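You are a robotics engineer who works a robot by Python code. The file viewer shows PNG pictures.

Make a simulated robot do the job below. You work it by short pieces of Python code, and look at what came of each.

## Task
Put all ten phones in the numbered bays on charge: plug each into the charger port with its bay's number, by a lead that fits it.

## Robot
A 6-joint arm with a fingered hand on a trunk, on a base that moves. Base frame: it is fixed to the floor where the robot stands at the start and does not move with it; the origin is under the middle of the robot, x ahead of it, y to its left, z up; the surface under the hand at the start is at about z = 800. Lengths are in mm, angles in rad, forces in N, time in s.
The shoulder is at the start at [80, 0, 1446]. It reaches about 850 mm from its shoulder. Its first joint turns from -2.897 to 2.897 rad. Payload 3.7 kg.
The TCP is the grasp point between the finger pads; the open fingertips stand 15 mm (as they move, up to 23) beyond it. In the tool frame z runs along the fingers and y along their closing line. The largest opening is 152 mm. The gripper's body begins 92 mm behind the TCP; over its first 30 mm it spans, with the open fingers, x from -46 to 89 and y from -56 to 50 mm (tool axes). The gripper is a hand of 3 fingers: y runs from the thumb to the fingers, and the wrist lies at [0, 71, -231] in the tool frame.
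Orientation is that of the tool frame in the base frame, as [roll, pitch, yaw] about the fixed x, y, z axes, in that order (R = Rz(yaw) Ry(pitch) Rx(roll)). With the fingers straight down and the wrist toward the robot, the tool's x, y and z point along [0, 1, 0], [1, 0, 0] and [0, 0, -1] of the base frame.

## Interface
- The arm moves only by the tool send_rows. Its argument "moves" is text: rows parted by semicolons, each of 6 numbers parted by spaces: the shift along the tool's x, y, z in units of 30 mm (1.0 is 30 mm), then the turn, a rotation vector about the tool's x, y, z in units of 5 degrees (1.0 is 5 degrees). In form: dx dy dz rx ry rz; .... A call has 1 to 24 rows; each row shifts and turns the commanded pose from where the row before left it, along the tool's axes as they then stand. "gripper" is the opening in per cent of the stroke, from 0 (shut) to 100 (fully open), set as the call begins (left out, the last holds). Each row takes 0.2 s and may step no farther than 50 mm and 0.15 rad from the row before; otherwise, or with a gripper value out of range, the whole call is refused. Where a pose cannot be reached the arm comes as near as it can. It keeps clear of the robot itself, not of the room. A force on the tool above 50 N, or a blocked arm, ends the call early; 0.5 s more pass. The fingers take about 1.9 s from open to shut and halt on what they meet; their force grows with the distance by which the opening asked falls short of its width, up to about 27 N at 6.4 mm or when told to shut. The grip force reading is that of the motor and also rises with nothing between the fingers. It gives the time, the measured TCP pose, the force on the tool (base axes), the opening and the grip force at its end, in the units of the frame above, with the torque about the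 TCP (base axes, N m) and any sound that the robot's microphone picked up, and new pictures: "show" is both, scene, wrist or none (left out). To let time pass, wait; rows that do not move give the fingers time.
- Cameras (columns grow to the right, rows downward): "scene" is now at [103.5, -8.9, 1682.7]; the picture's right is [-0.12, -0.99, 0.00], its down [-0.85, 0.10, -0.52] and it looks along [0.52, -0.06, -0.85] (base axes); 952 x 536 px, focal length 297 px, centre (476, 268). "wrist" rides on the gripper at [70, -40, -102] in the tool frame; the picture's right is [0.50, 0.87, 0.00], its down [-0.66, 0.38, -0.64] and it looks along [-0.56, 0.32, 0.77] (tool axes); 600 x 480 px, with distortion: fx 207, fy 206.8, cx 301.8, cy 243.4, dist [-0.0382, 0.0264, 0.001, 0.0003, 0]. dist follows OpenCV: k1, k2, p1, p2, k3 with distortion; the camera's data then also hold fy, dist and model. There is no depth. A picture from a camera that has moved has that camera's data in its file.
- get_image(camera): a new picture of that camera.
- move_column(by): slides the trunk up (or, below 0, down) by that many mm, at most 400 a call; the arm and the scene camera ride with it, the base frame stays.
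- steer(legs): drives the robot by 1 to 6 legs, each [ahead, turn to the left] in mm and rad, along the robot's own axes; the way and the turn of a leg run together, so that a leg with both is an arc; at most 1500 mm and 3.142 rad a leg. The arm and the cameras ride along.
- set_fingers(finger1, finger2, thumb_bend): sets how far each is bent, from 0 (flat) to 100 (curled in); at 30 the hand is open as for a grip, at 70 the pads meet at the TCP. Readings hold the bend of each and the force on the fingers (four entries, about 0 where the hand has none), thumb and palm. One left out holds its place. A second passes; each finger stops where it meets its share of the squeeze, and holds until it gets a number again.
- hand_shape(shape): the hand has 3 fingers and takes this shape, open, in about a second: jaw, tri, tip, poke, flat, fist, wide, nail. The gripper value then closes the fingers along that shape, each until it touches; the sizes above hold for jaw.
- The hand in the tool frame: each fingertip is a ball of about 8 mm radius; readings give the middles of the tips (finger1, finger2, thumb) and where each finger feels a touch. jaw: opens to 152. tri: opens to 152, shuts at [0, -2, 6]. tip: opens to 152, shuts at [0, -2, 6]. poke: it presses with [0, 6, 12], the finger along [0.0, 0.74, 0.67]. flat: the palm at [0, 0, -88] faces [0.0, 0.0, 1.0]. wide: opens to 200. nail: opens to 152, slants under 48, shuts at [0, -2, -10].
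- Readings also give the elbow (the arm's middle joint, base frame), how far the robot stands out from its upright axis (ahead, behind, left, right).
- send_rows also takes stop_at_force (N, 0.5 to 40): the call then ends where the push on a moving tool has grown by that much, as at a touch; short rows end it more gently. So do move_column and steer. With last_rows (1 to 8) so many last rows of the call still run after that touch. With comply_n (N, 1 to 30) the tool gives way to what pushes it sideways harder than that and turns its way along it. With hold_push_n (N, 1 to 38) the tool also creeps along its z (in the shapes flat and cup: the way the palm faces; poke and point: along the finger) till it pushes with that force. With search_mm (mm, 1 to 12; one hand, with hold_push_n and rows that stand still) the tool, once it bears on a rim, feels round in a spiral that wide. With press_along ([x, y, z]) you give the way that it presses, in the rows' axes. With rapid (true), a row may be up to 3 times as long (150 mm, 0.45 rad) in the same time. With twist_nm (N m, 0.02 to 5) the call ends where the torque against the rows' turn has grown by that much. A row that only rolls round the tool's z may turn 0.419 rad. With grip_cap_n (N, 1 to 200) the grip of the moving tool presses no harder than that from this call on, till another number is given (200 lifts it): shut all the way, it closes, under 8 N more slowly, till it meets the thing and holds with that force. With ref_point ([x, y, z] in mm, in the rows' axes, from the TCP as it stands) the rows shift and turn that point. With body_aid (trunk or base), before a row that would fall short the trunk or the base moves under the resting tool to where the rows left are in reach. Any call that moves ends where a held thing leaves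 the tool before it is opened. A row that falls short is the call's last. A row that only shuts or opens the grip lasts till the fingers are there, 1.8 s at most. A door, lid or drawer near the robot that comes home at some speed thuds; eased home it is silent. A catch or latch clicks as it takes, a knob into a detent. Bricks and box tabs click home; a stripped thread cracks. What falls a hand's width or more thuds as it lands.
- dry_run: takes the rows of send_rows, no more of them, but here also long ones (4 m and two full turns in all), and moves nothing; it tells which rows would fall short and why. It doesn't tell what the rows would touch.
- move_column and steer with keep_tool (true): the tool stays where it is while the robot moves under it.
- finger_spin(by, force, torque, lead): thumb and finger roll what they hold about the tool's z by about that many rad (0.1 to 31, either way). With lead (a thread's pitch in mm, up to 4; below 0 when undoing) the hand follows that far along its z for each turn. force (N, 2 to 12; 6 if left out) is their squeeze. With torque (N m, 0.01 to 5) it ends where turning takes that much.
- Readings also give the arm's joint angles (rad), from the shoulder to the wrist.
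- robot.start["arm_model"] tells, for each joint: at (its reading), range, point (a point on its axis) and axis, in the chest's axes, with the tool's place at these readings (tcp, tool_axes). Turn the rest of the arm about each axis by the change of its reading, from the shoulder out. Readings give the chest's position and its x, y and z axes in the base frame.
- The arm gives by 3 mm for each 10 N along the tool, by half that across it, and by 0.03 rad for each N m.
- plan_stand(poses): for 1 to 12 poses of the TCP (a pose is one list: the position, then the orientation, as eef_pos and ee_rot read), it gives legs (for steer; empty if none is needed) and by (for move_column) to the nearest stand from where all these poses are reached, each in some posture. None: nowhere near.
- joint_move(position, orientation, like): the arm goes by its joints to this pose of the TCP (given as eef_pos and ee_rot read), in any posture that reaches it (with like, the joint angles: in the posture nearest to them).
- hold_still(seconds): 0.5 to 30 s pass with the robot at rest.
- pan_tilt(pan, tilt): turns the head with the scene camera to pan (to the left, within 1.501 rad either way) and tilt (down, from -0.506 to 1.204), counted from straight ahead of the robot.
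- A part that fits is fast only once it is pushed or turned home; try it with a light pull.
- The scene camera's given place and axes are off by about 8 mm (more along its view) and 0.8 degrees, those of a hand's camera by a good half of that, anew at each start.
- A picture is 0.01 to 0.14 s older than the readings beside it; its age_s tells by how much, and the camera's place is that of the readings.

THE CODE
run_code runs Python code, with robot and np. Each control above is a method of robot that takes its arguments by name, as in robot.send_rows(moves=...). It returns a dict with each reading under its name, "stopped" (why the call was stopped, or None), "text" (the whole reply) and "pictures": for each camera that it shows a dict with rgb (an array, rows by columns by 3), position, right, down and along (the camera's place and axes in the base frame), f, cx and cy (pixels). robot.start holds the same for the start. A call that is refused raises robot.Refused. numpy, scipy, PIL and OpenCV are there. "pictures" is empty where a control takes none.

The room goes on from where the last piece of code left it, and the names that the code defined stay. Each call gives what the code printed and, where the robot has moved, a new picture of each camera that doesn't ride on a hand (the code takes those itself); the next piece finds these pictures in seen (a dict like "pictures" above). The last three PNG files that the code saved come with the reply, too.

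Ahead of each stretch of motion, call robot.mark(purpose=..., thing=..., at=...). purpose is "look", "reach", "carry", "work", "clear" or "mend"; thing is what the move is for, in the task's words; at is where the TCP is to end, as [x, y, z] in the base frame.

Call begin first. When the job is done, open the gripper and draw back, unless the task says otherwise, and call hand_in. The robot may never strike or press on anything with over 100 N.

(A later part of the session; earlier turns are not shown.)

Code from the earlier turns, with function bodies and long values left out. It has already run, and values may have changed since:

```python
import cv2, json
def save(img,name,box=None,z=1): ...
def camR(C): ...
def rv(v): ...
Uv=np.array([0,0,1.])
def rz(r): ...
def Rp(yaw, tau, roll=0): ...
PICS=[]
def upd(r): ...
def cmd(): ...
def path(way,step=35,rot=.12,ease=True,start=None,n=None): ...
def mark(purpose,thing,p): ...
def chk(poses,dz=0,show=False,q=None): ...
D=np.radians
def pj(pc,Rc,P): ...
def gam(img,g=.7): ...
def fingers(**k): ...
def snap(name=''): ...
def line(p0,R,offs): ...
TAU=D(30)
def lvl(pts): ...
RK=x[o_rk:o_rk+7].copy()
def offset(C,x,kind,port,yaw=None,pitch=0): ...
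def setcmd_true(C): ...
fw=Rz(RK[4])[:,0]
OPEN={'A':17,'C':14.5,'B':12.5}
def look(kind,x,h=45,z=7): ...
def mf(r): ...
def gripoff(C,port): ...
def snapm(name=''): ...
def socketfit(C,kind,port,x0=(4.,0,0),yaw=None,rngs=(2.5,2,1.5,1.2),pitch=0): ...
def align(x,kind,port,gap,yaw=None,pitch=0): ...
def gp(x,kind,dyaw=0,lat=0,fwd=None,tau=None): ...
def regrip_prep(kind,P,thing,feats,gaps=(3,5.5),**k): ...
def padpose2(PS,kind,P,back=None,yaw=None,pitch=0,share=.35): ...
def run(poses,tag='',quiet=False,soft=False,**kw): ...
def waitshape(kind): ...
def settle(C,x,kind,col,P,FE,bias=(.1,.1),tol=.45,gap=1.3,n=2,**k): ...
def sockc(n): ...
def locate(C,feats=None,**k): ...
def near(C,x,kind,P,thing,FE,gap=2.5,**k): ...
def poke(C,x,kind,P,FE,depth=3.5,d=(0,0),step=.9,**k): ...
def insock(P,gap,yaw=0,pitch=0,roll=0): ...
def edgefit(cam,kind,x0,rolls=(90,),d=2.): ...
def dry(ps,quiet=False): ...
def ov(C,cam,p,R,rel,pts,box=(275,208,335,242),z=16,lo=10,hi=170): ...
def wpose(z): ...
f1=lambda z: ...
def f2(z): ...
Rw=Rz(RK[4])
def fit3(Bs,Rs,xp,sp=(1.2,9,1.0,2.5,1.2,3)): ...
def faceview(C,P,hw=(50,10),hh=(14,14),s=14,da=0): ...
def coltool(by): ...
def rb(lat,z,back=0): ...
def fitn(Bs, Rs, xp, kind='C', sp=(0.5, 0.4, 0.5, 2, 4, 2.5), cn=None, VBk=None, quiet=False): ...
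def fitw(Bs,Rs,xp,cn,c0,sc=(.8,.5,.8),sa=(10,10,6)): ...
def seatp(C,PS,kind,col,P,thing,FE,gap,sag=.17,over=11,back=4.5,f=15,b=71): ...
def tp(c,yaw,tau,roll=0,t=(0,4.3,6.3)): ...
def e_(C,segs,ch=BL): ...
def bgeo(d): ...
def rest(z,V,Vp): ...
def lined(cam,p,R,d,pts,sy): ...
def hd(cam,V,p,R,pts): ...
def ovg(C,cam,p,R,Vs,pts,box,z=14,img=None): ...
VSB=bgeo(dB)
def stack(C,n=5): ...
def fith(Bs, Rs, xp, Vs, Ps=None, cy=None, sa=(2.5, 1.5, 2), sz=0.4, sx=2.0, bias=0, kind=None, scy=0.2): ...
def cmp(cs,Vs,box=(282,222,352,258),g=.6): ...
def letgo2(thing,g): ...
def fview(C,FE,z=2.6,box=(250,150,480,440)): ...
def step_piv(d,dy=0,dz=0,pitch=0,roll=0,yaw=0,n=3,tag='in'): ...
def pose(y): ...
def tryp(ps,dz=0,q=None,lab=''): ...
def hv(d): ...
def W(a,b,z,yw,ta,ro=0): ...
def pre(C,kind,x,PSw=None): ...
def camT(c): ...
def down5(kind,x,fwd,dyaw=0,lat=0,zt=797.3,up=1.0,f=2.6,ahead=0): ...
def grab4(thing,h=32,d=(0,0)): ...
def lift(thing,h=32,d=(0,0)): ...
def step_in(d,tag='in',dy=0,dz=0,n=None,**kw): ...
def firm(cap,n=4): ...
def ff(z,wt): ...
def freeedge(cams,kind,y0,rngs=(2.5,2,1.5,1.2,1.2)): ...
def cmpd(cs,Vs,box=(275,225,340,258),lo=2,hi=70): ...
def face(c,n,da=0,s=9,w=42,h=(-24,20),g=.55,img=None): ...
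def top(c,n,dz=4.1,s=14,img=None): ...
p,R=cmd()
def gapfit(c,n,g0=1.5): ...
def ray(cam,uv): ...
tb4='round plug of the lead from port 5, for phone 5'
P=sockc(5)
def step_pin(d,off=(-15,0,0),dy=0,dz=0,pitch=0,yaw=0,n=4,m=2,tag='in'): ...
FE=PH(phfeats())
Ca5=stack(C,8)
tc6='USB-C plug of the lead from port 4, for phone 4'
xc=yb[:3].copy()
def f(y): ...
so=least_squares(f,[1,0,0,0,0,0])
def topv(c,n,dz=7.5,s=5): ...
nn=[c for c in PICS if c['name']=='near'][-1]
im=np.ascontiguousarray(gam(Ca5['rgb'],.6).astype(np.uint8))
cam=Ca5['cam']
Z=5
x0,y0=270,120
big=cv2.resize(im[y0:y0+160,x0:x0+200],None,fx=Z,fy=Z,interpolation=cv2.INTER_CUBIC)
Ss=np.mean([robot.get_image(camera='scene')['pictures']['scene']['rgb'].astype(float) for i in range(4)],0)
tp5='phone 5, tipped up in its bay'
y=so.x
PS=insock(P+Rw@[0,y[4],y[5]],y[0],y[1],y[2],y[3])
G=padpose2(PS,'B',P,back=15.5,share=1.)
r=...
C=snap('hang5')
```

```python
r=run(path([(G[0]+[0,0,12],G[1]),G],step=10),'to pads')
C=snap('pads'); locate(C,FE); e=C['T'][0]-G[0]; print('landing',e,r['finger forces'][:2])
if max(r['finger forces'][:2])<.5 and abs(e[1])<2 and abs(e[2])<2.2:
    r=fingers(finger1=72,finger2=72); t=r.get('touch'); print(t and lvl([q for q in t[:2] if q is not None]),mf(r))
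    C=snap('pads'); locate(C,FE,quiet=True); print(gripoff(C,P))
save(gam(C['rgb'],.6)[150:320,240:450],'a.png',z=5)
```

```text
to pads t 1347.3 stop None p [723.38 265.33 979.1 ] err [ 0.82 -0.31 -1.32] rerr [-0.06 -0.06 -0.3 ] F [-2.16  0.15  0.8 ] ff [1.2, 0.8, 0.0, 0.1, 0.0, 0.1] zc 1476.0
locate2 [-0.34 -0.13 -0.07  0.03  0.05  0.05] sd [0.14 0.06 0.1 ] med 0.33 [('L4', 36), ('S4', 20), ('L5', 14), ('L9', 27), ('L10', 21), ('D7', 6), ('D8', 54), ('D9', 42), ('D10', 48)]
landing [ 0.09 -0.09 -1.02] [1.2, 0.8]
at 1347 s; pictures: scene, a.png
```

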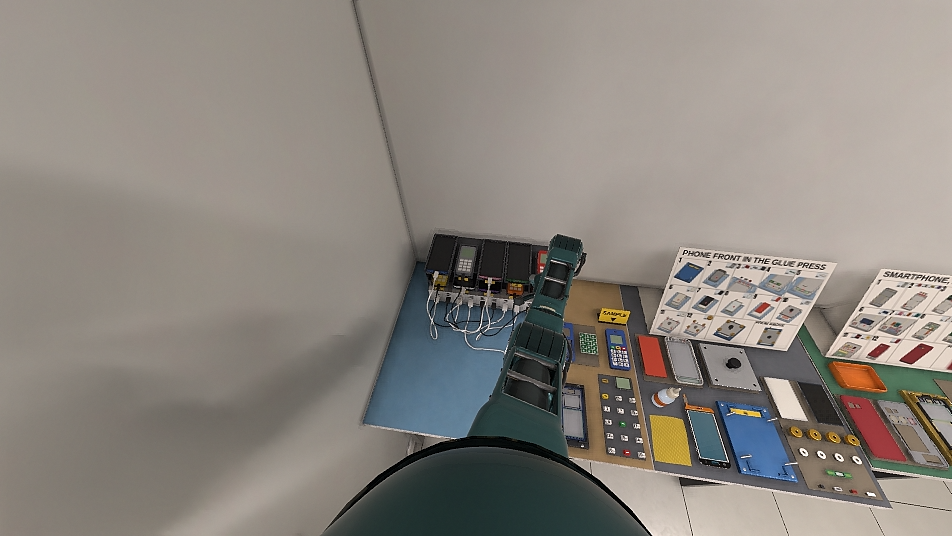

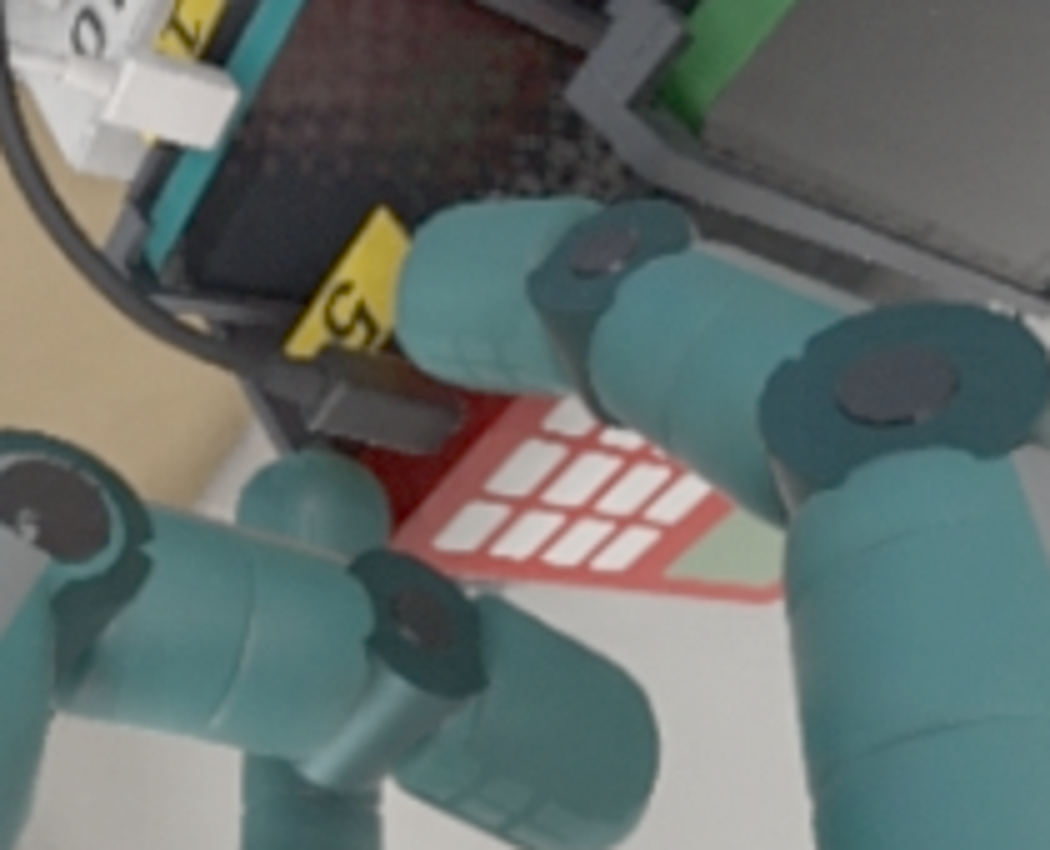

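```python
p,R=cmd(); run(line(p,R,[Rw@[-1.2,0,.6],Rw@[-2.2,0,1.1]]),'ease')
r=fingers(finger1=72,finger2=72); t=r.get('touch'); print(t and lvl([q for q in t[:2] if q is not None]),mf(r))
C=snap('pads'); locate(C,FE,quiet=True); print(gripoff(C,P))
save(gam(C['rgb'],.6)[150:320,240:450],'a.png',z=5)
```

```text
{'stopped in row 2': 'the held thing left the tool; the commanded pose is now the measured one'}
ease t 1348.3 stop stopped in row 2: the held thing left the tool; the commanded pose is now the measured one p [721.09 264.82 980.6 ] err [0. 0. 0.] rerr [0. 0. 0.] F [-1.71  0.56  1.8 ] ff [3.1, 0.0, 0.1, 0.0, 0.0, 0.1] zc 1476.6
Traceback (most recent call last):
  File "code754", line 1, in <module>
    p,R=cmd(); run(line(p,R,[Rw@[-1.2,0,.6],Rw@[-2.2,0,1.1]]),'ease')
               ~~~^^^^^^^^^^^^^^^^^^^^^^^^^^^^^^^^^^^^^^^^^^^^^^^^^^^
  File "code197", line 15, in run
    if short or not ('stop_at_force' in kw or soft): raise Short(r['stopped'] or 'short')
                                                     ^^^^^^^^^^^^^^^^^^^^^^^^^^^^^^^^^^^^
Short: stopped in row 2: the held thing left the tool; the commanded pose is now the measured one
at 1348 s; pictures: scene
```

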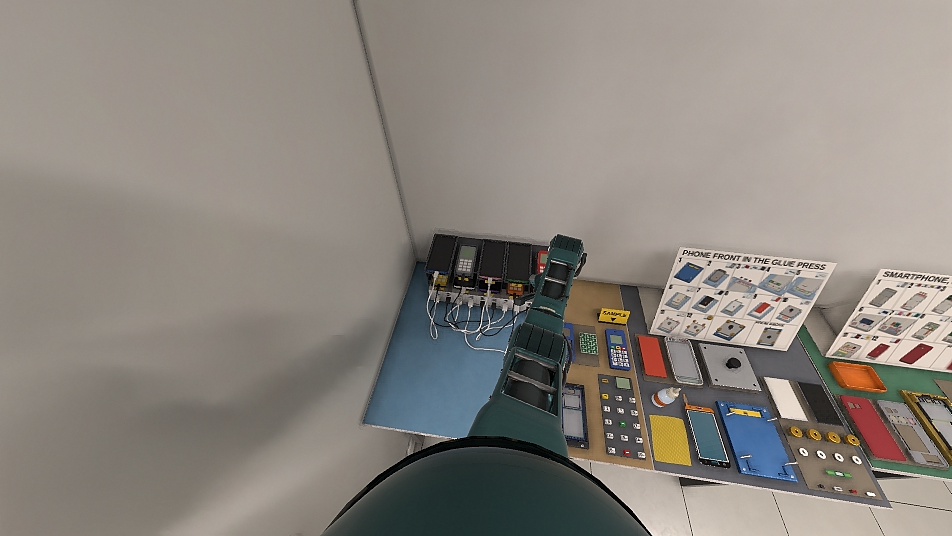

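```python
C=snapm('pads'); locate(C,FE,quiet=True); Tt=C['T']; r=C['r']
print(r['bend'],r['finger forces'],mf(r),(Rw.T@(Tt[0]-P)).round(1),G[0]-P)
print([None if t is None else (Rw.T@(Tt[0]+Tt[1]@np.array(t)-P)).round(1) for t in r['touch'][:3]] if r.get('touch') else None,[ (Rw.T@(Tt[0]+Tt[1]@np.array(t)-P)).round(1) for t in r['fingertips'][:2]])
save(gam(C['rgb'],.6)[150:320,240:450],'a.png',z=5)
```

```text
[62.0, 63.0, 100.0] [3.1, 0.0, 0.1, 0.0, 0.0, 0.1] [-1.71  0.56  1.8 ] [-25.1   0.7   1. ] [-23.82   1.44   0.57]
[array([-3.5, 16.9, -6. ]), None, None] [array([-11. ,  19.2,   0.1]), array([-13.1, -18.2,   1.5])]
at 1348 s; pictures: a.png
```

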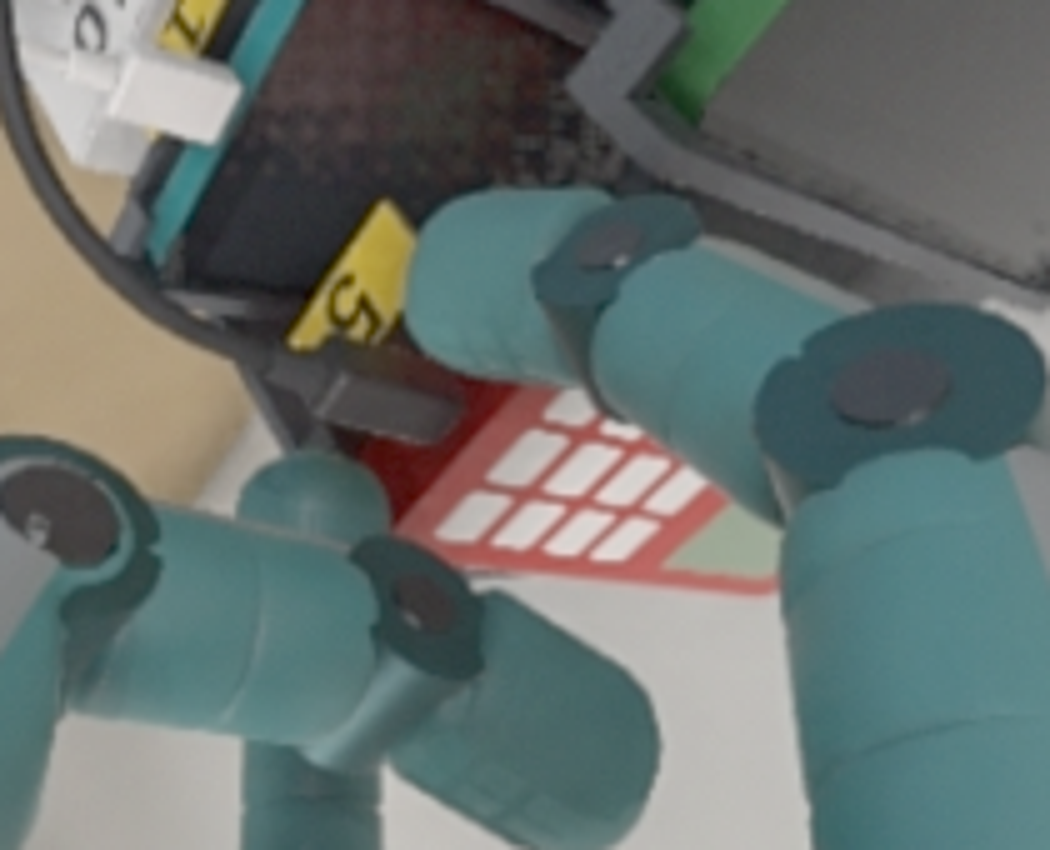

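```python
p,R=cmd(); r=run(line(p,R,[Rw@[-.4,.2,1.5]]*2),'ease',soft=True)
r=fingers(finger1=72,finger2=72); t=r.get('touch'); print(t and lvl([q for q in t[:2] if q is not None]),mf(r))
C=snapm('pads'); locate(C,FE,quiet=True); Tt=C['T']
print([None if t is None else (Rw.T@(Tt[0]+Tt[1]@np.array(t)-P)).round(1) for t in r['touch'][:3]])
save(gam(C['rgb'],.6)[150:320,240:450],'a.png',z=5)
```

```text
ease t 1349.2 stop None p [722.02 264.23 980.6 ] err [ 1.33 -0.8  -1.5 ] rerr [-0.11  0.12 -0.11] F [-1.38 -0.32 -0.6 ] ff [0.5, 0.2, 0.0, 0.0, 0.1, 0.1] zc 1476.9
fingers None [67.0, 68.0, 100.0] [(13.2, 6.4), (11.2, 7.0), (-29.0, -42.5)] [8.8, 9.5, 0.0, 0.1, 0.1, 0.1]
[array([ 8.6,  4.7, -3. ]), array([ 8.2, -3.7, -3. ])] [ 0.19 -0.69  0.58]
[array([-14.9,   5.2,  -1.6]), array([-15.4,  -3.2,  -1.6]), None]
at 1350 s; pictures: scene, a.png
```

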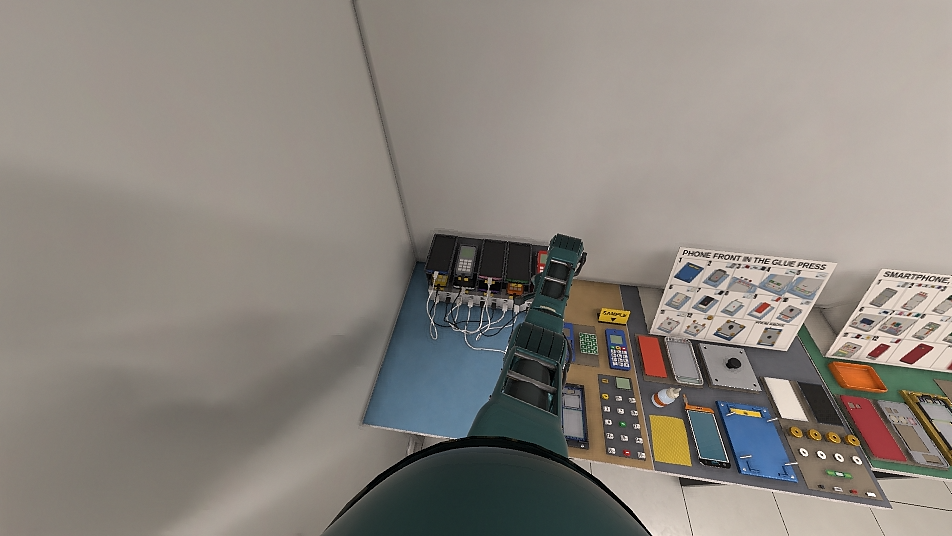

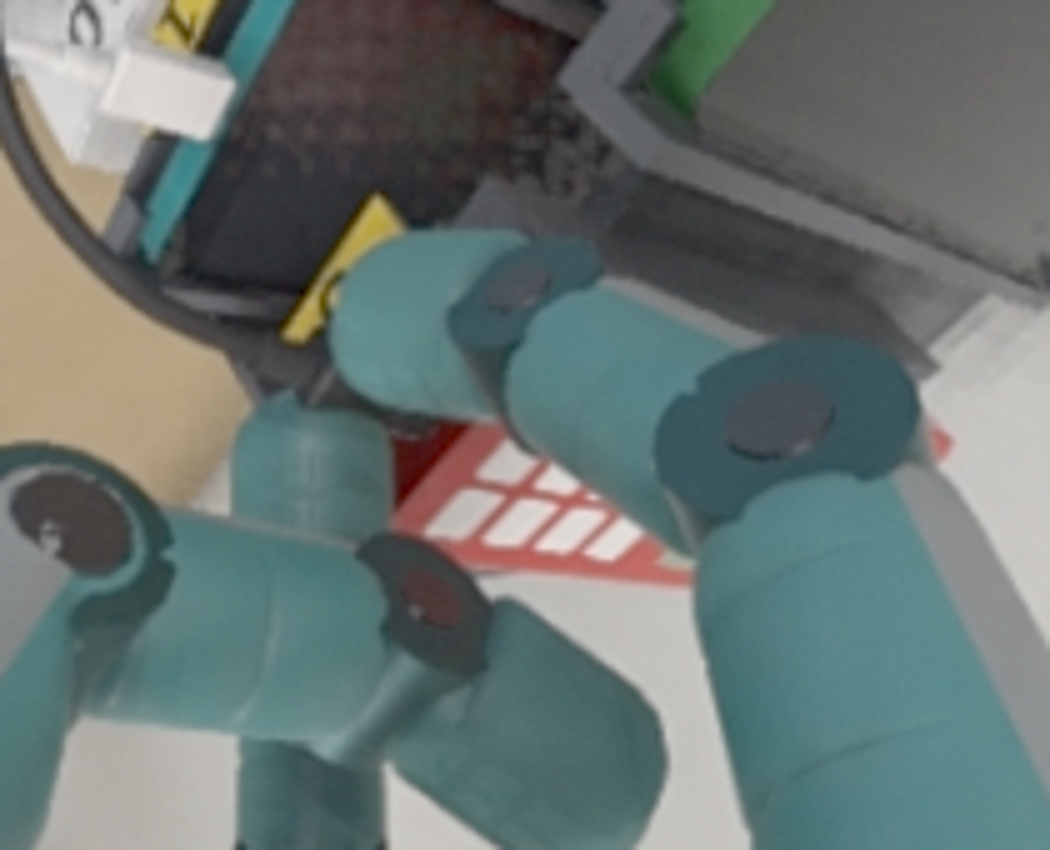

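```python
p,R=cmd(); pv=p+Tt[1]@np.mean(r['touch'][:2],0); ps=[]
for s_,bk,up in ((.0,1.6,.2),(.15,3.0,.6),(.4,3.6,1.2),(.7,3.6,2.0),(1,3.6,2.7),(1,3.6,2.7),(1,3.6,2.7)):
    Q=rv(Rw[:,1]*D(5*s_)); ps.append((pv+Q@(p-pv)+Rw@[-bk,-.3*s_,up],Q@R))
print(chk(ps)[:2]); mark('mend',tp5,ps[-1][0])
r=run(ps,'level',soft=True); print(mf(r),r.get('heard'))
C=snapm('pads'); locate(C,FE,quiet=True); Tt=C['T']
print([None if t is None else (Rw.T@(Tt[0]+Tt[1]@np.array(t)-P)).round(1) for t in r['touch'][:3]])
save(gam(C['rgb'],.6)[150:320,240:450],'a.png',z=5)
```

```text
(np.float64(0.177), np.float64(0.0))
level t 1351.9 stop None p [722.   263.87 983.6 ] err [ 4.62 -0.89 -1.92] rerr [-0.28 -0.13 -0.23] F [ 3.83 -0.94  1.1 ] ff [7.7, 8.5, 0.0, 0.0, 0.0, 0.0] zc 1476.4
[ 3.67 -1.08  0.37] None
[array([-16.5,   6. ,   1.4]), array([-16.4,  -4.1,   1.3]), None]
at 1352 s; pictures: scene, a.png
```

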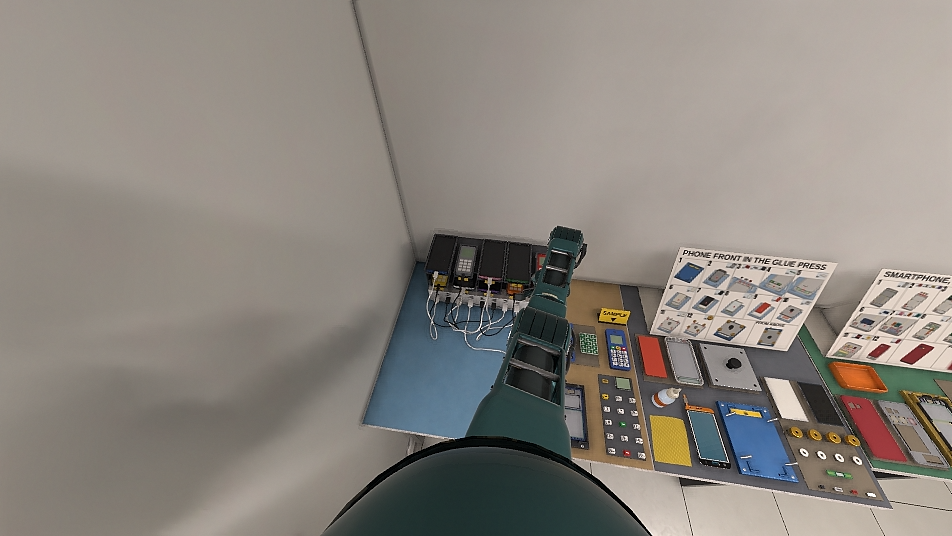

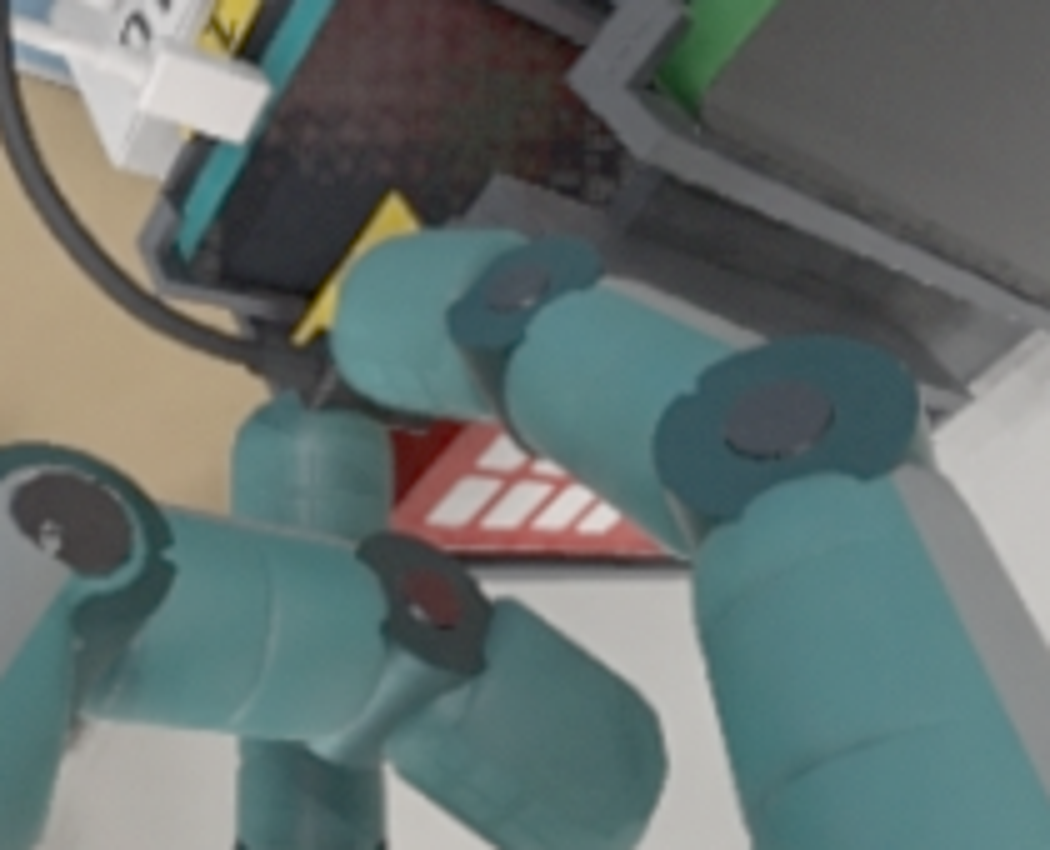

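```python
p,R=cmd(); mark('clear',tb4,p+[-12,0,26]); run([(p+Rw@[1.6,-.4,0],R)],'unload',quiet=True,soft=True)
r=fingers(finger1=64,finger2=64); p,R=cmd()
ps=path([(p-fw*2+Uv*10,R),(p-fw*14+Uv*26,Rp(RK[4],D(38)))],step=12,ease=False); print(chk(ps)[:2]); run(ps,'clear',soft=True)
C=snap('after5'); locate(C,FE,quiet=True); Ca5=stack(C,8); Ca5['cam']=dict(C['cam']); Ca5['cam']['rgb']=Ca5['rgb']
save(np.hstack([face(PICS[398],5),face(Ca5,5)]),'a.png')
cam=Ca5['cam']; uv=pj(cam['position'],camR(cam),np.array([P-fw*10]))[0]; bx=np.r_[uv-[30,25],uv+[30,25]].round().astype(int)
save(np.hstack([ovg(Ca5,cam,*insock(P,1.3,0,0,0),VSB[:1],[],bx,z=14,img=gam(Ca5['rgb'],.5)),cv2.resize(gam(C['rgb'],.8),(875,700),interpolation=cv2.INTER_CUBIC)]),'b.png')
```

```text
fingers None [64.0, 64.0, 100.0] [(19.9, 7.3), (19.4, 6.3), (-29.0, -42.5)] [0.0, 0.0, 0.0, 0.0, 0.1, 0.0]
(np.float64(0.098), np.float64(0.0))
clear t 1354.7 stop None p [ 705.34  264.23 1008.8 ] err [ 0.36 -0.25 -2.72] rerr [-0.05  0.21 -0.41] F [-0.03 -0.86  0.5 ] ff [0.0, 0.0, 0.0, 0.0, 0.0, 0.0] zc 1476.6
noise 2.445933252290479
at 1355 s; pictures: scene, a.png, b.png
```

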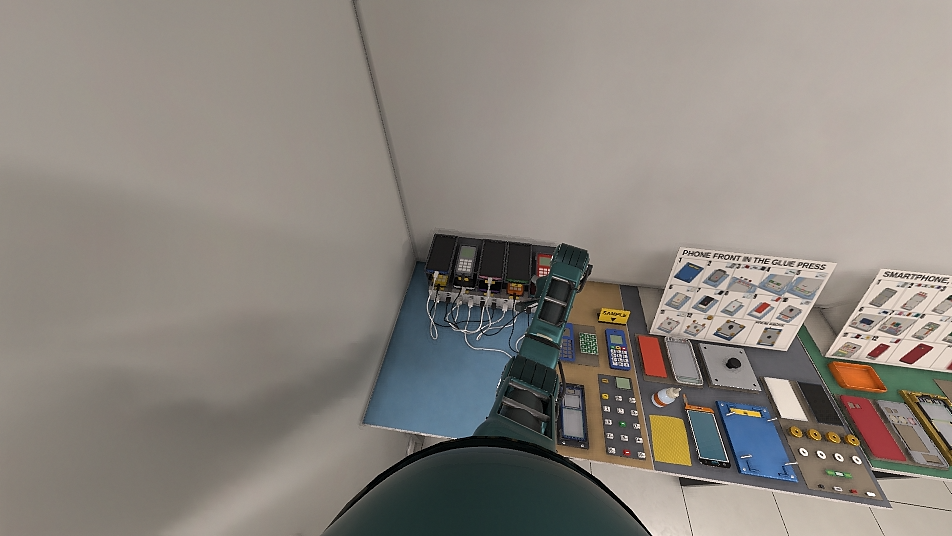

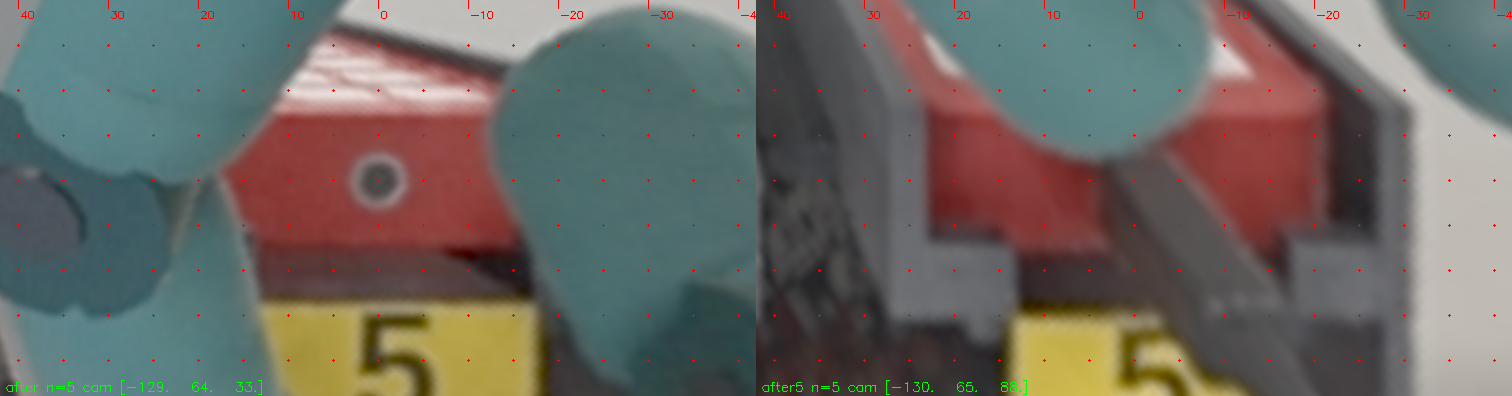

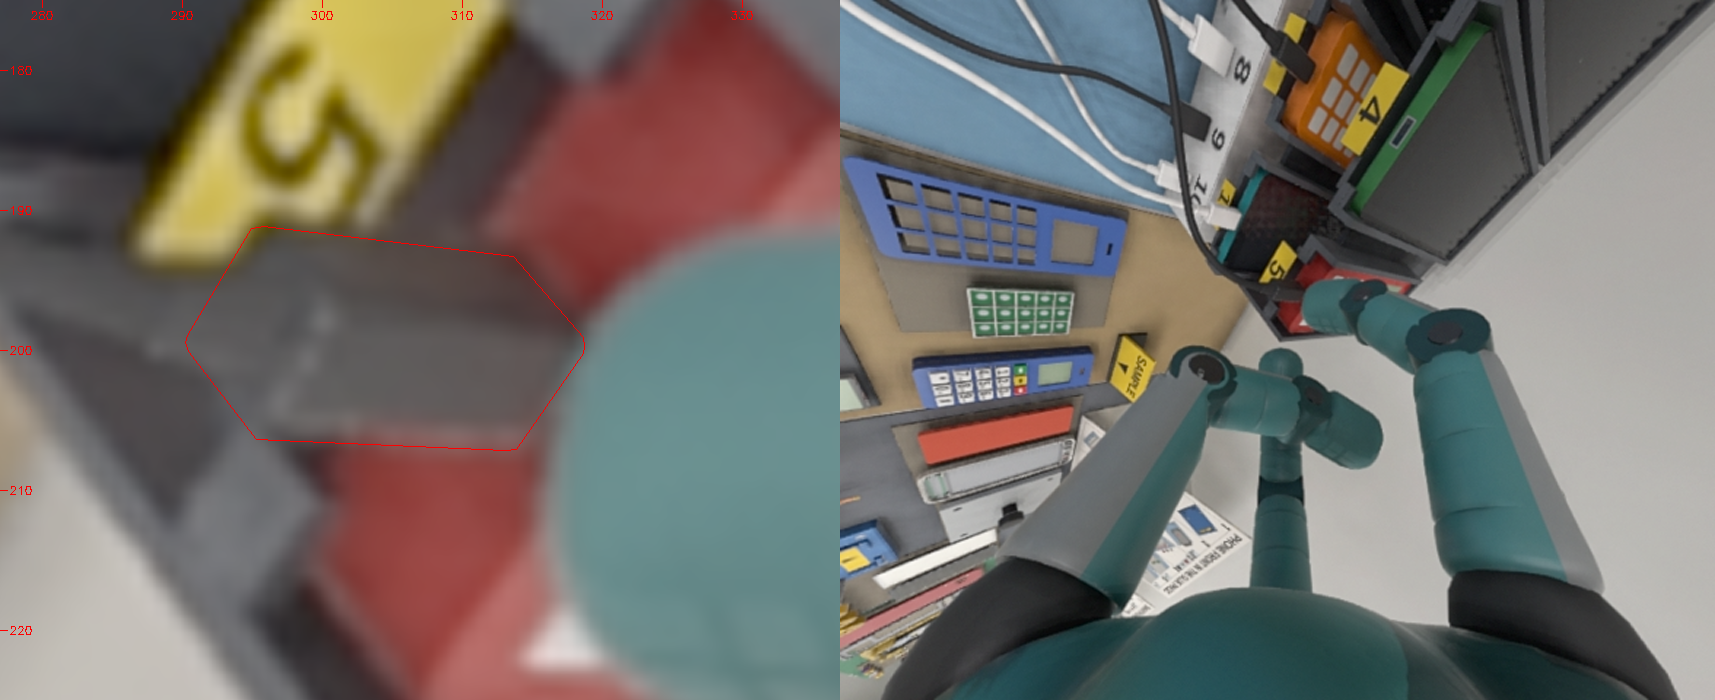

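```python
import time,inspect
kind='C'; col='w'; P=sockc(4)
print(xc,tc6)
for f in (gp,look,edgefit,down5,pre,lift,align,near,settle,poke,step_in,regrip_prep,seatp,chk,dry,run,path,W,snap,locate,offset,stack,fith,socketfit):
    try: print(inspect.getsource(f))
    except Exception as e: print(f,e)
```

```text
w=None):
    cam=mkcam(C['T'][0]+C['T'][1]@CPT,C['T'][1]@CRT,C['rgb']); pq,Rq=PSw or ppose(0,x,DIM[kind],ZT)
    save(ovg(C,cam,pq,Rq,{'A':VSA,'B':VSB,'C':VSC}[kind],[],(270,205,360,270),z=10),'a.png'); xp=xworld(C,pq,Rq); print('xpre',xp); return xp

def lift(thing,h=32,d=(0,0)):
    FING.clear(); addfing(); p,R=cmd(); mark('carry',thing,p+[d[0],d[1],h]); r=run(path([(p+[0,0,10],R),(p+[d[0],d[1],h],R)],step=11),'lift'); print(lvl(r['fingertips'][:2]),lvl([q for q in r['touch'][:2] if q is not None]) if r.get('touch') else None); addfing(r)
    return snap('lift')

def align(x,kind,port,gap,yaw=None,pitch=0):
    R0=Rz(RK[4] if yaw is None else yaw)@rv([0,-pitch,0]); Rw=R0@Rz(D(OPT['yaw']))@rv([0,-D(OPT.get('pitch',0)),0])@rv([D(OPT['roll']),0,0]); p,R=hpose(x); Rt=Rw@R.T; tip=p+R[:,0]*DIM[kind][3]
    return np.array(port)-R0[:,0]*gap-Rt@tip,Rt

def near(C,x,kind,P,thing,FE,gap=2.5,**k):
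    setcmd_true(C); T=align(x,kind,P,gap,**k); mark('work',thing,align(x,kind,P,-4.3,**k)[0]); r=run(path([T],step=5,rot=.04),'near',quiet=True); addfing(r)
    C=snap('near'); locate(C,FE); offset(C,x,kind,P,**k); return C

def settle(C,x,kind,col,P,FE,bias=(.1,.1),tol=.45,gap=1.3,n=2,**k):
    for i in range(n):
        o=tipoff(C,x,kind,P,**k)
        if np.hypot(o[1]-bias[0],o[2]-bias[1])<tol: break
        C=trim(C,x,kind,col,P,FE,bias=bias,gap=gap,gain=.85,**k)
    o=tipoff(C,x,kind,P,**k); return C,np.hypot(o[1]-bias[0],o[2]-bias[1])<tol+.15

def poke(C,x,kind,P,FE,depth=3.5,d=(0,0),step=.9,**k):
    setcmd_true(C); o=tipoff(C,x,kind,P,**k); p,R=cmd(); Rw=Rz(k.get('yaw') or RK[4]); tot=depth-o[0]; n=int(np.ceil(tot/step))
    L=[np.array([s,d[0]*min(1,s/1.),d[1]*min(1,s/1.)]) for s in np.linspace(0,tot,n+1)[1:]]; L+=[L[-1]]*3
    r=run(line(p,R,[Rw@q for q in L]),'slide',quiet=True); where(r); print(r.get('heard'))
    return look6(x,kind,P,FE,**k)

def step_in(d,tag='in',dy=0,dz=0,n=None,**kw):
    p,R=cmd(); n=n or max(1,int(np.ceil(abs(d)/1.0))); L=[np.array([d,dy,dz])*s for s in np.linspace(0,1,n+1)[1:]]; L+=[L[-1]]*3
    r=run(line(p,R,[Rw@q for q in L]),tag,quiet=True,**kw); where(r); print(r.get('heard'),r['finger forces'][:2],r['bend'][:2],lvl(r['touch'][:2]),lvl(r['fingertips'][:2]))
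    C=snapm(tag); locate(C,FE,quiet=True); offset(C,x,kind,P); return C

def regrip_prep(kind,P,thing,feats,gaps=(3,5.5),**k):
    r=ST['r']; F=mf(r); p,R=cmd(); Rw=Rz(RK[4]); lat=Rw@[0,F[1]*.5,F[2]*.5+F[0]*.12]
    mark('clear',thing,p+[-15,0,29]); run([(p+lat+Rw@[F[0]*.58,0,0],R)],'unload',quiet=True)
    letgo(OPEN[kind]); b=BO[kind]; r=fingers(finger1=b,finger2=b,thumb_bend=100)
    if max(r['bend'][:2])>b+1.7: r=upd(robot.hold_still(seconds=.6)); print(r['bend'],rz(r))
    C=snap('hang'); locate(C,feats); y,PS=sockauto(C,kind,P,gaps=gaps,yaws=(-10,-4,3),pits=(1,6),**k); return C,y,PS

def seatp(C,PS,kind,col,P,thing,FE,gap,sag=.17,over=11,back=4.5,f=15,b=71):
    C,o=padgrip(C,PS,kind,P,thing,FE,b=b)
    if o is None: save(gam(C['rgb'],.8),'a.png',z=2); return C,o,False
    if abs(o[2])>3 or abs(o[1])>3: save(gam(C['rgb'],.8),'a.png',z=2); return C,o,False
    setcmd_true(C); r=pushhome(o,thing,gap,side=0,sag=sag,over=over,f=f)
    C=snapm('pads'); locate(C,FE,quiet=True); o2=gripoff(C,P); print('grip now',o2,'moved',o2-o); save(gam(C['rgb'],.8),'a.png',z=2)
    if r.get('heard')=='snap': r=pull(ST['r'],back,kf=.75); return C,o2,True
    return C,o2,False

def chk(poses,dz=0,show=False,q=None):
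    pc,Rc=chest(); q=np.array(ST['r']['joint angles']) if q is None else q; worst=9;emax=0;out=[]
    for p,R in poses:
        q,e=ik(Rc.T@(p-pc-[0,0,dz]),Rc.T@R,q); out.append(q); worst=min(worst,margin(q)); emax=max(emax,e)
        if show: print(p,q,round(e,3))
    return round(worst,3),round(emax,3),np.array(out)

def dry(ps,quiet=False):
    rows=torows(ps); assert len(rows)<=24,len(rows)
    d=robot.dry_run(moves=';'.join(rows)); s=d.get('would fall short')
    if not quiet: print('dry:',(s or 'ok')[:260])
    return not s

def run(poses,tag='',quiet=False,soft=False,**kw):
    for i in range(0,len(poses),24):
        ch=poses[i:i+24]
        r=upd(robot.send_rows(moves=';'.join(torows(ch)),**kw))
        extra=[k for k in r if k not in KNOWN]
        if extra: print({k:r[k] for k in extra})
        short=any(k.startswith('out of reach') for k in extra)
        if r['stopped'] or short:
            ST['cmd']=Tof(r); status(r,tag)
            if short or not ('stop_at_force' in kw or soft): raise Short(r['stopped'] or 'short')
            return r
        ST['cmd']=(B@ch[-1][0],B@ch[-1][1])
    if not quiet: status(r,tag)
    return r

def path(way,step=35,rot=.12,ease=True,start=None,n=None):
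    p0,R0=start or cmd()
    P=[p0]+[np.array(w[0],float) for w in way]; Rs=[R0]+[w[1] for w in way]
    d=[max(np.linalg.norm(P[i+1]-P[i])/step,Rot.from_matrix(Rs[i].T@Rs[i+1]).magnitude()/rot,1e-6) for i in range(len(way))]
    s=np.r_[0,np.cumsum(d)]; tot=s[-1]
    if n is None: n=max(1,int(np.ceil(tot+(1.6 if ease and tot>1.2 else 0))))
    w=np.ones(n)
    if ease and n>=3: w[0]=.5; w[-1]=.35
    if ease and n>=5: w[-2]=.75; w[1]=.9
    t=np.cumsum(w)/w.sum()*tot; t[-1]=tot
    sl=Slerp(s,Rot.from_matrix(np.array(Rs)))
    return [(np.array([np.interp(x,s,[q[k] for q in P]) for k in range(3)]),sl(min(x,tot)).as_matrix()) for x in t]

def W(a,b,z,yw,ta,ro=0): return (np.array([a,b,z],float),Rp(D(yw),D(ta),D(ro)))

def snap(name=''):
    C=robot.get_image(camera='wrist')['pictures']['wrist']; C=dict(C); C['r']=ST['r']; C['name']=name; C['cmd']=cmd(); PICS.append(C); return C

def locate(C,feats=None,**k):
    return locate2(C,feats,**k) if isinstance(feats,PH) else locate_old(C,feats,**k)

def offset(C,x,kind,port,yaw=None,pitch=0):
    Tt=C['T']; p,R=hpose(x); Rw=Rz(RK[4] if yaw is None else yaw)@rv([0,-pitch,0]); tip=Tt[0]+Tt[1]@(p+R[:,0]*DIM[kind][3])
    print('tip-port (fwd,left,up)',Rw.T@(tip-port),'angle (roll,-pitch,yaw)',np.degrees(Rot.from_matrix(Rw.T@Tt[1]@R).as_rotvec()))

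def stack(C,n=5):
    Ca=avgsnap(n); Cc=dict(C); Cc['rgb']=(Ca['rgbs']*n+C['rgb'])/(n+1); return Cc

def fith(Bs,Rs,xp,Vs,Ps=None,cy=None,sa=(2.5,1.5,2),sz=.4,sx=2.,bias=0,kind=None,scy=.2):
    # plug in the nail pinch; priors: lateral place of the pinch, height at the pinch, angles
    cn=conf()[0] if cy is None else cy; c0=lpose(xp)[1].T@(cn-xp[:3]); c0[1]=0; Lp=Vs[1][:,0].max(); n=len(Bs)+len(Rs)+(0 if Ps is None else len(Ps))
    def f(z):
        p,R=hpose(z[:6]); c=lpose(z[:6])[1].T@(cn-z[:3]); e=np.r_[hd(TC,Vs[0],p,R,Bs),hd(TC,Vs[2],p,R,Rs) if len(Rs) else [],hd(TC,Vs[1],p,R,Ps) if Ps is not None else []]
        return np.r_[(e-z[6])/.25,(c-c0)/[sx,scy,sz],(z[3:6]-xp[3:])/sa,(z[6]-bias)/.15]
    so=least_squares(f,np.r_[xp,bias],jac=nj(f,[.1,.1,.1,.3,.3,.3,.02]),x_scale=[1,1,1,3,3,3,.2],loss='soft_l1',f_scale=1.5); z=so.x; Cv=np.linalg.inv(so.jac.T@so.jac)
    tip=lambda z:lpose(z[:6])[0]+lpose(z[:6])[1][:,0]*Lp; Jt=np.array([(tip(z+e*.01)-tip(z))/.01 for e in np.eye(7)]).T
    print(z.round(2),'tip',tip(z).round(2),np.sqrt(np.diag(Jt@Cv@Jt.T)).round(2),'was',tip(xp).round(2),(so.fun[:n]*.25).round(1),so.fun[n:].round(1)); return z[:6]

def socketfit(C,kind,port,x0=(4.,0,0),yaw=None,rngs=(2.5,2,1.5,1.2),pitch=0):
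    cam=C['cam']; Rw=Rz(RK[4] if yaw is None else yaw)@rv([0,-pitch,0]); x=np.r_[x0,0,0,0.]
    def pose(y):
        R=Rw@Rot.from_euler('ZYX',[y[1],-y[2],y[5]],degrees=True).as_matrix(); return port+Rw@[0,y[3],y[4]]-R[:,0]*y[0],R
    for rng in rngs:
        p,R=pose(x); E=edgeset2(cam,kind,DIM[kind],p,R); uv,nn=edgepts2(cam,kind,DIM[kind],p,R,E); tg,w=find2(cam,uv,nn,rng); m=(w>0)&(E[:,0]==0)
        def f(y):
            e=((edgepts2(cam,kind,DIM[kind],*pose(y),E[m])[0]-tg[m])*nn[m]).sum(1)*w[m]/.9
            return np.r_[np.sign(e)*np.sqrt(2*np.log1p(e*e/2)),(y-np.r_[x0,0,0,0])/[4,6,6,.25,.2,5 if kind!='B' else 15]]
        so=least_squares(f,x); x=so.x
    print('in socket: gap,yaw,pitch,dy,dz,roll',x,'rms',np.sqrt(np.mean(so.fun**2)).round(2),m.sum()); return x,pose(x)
at 1355 s; pictures: none, as the robot has not moved
```

```python
print(xc,tc6)
G=gp(xc,'C',fwd=18.5); H=(G[0]+Uv*29,G[1]); ps=path([W(655,252,992,-18,45),W(568,248,920,-64,38),H],rot=.125,step=36)
print(len(ps),chk(ps)[:2],H[0]); dry(ps)
```

```text
[532.02 242.51  -1.82] USB-C plug of the lead from port 4, for phone 4
17 (np.float64(0.135), np.float64(0.0)) [536.57 260.44 824.6 ]
dry: ok
at 1355 s; pictures: scene
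```

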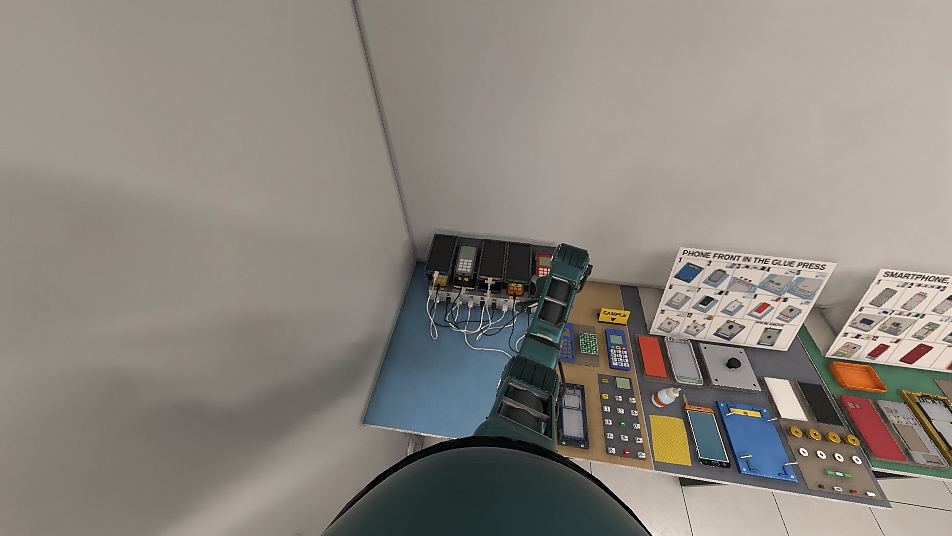

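```python
S=robot.get_image(camera='scene')['pictures']['scene']
save(S['rgb'][100:400,250:700],'a.png',z=3)
C=snap('x'); save(gam(C['rgb'],.8),'b.png',z=2)
for p,R in ps: print(p.round(0))
```

```text
[ 696.  262. 1008.]
[ 680.  258. 1002.]
[661. 254. 995.]
[647. 252. 985.]
[634. 251. 975.]
[621. 250. 964.]
[608. 250. 954.]
[596. 249. 943.]
[583. 249. 932.]
[570. 248. 922.]
[564. 250. 907.]
[558. 252. 891.]
[553. 254. 874.]
[548. 256. 858.]
[542. 258. 842.]
[538. 260. 830.]
[537. 260. 825.]
at 1355 s; pictures: a.png, b.png
```

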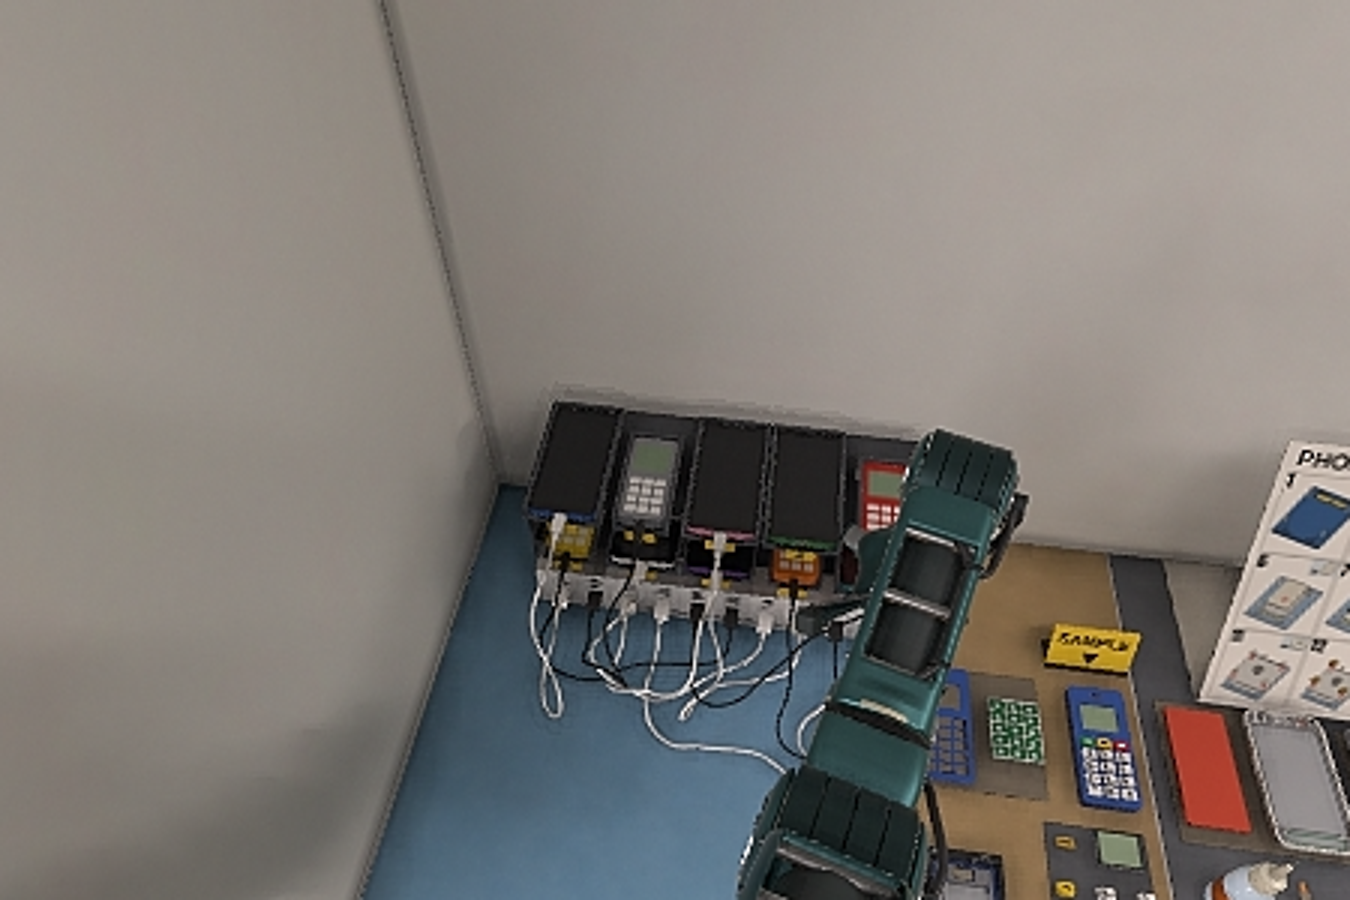

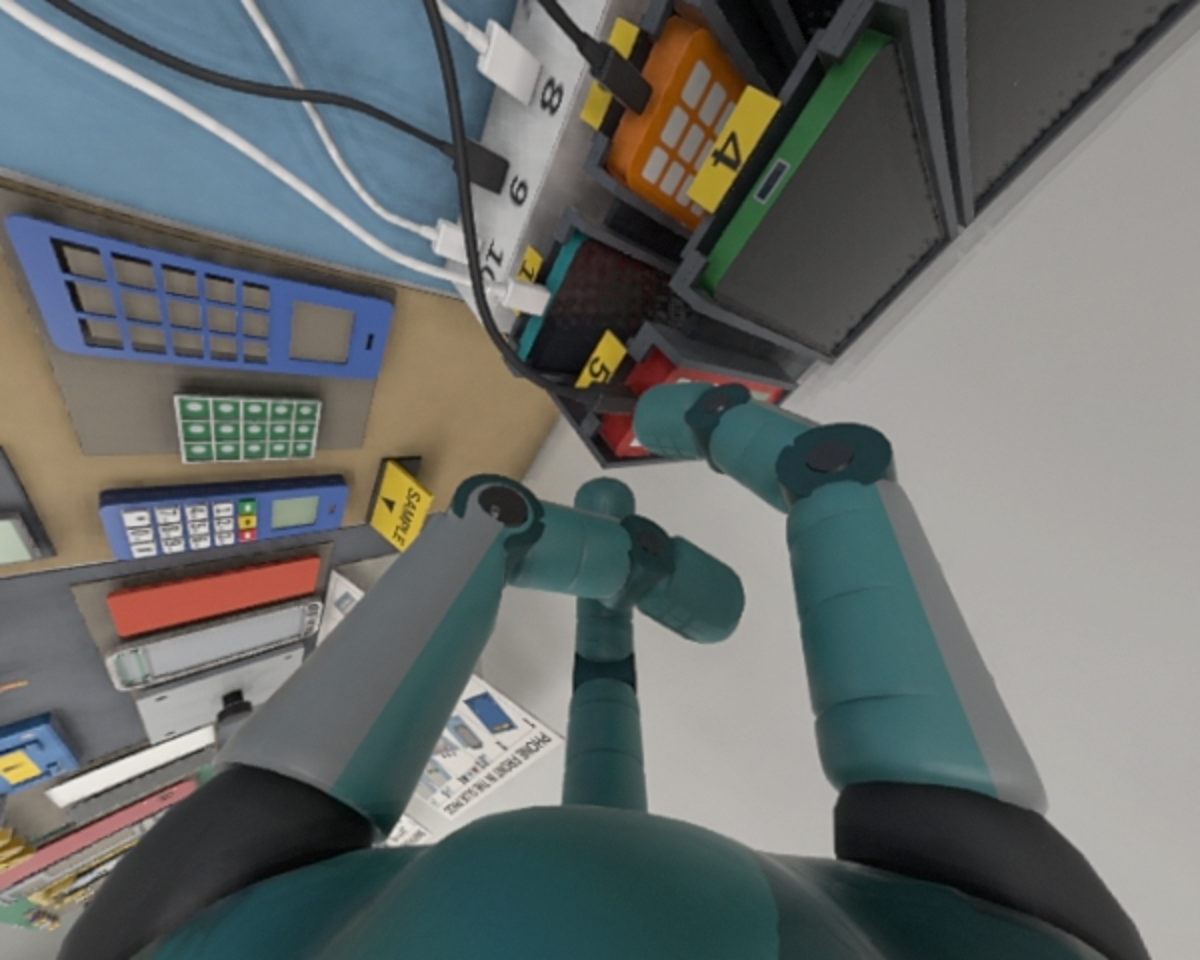

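```python
mark('reach',tc6,H[0]); run(ps,'hover',gripper=OPEN['C'],grip_cap_n=200); waitshape('C'); fingers(thumb_bend=100); xc=look('C',xc)
```

```text
hover t 1358.4 stop None p [536.15 261.66 822.3 ] err [-0.42  1.22 -2.3 ] rerr [ 0.12  0.03 -0.34] F [ 0.5   1.13 -0.5 ] ff [0.1, 0.0, 0.1, 0.0, 0.0, 0.0] zc 1475.9
wait [(17.6, -9.6), (19.6, -10.1), (19.3, -10.3)]
wait [(17.6, -9.6), (19.6, -10.1), (19.3, -10.3)]
wait [(17.6, -9.6), (19.6, -10.1), (19.3, -10.3)]
wait [(17.6, -9.6), (19.6, -10.1), (19.3, -10.3)]
fingers None [71.0, 70.0, 100.0] [(17.6, -9.6), (19.6, -10.1), (-28.5, -37.7)] [0.1, 0.0, 0.0, 0.0, 0.1, 0.1]
plug [531.88 242.01] -104.1 shift [-0.14 -0.51] 0.69 114 116
at 1362 s; pictures: scene, a.png
```

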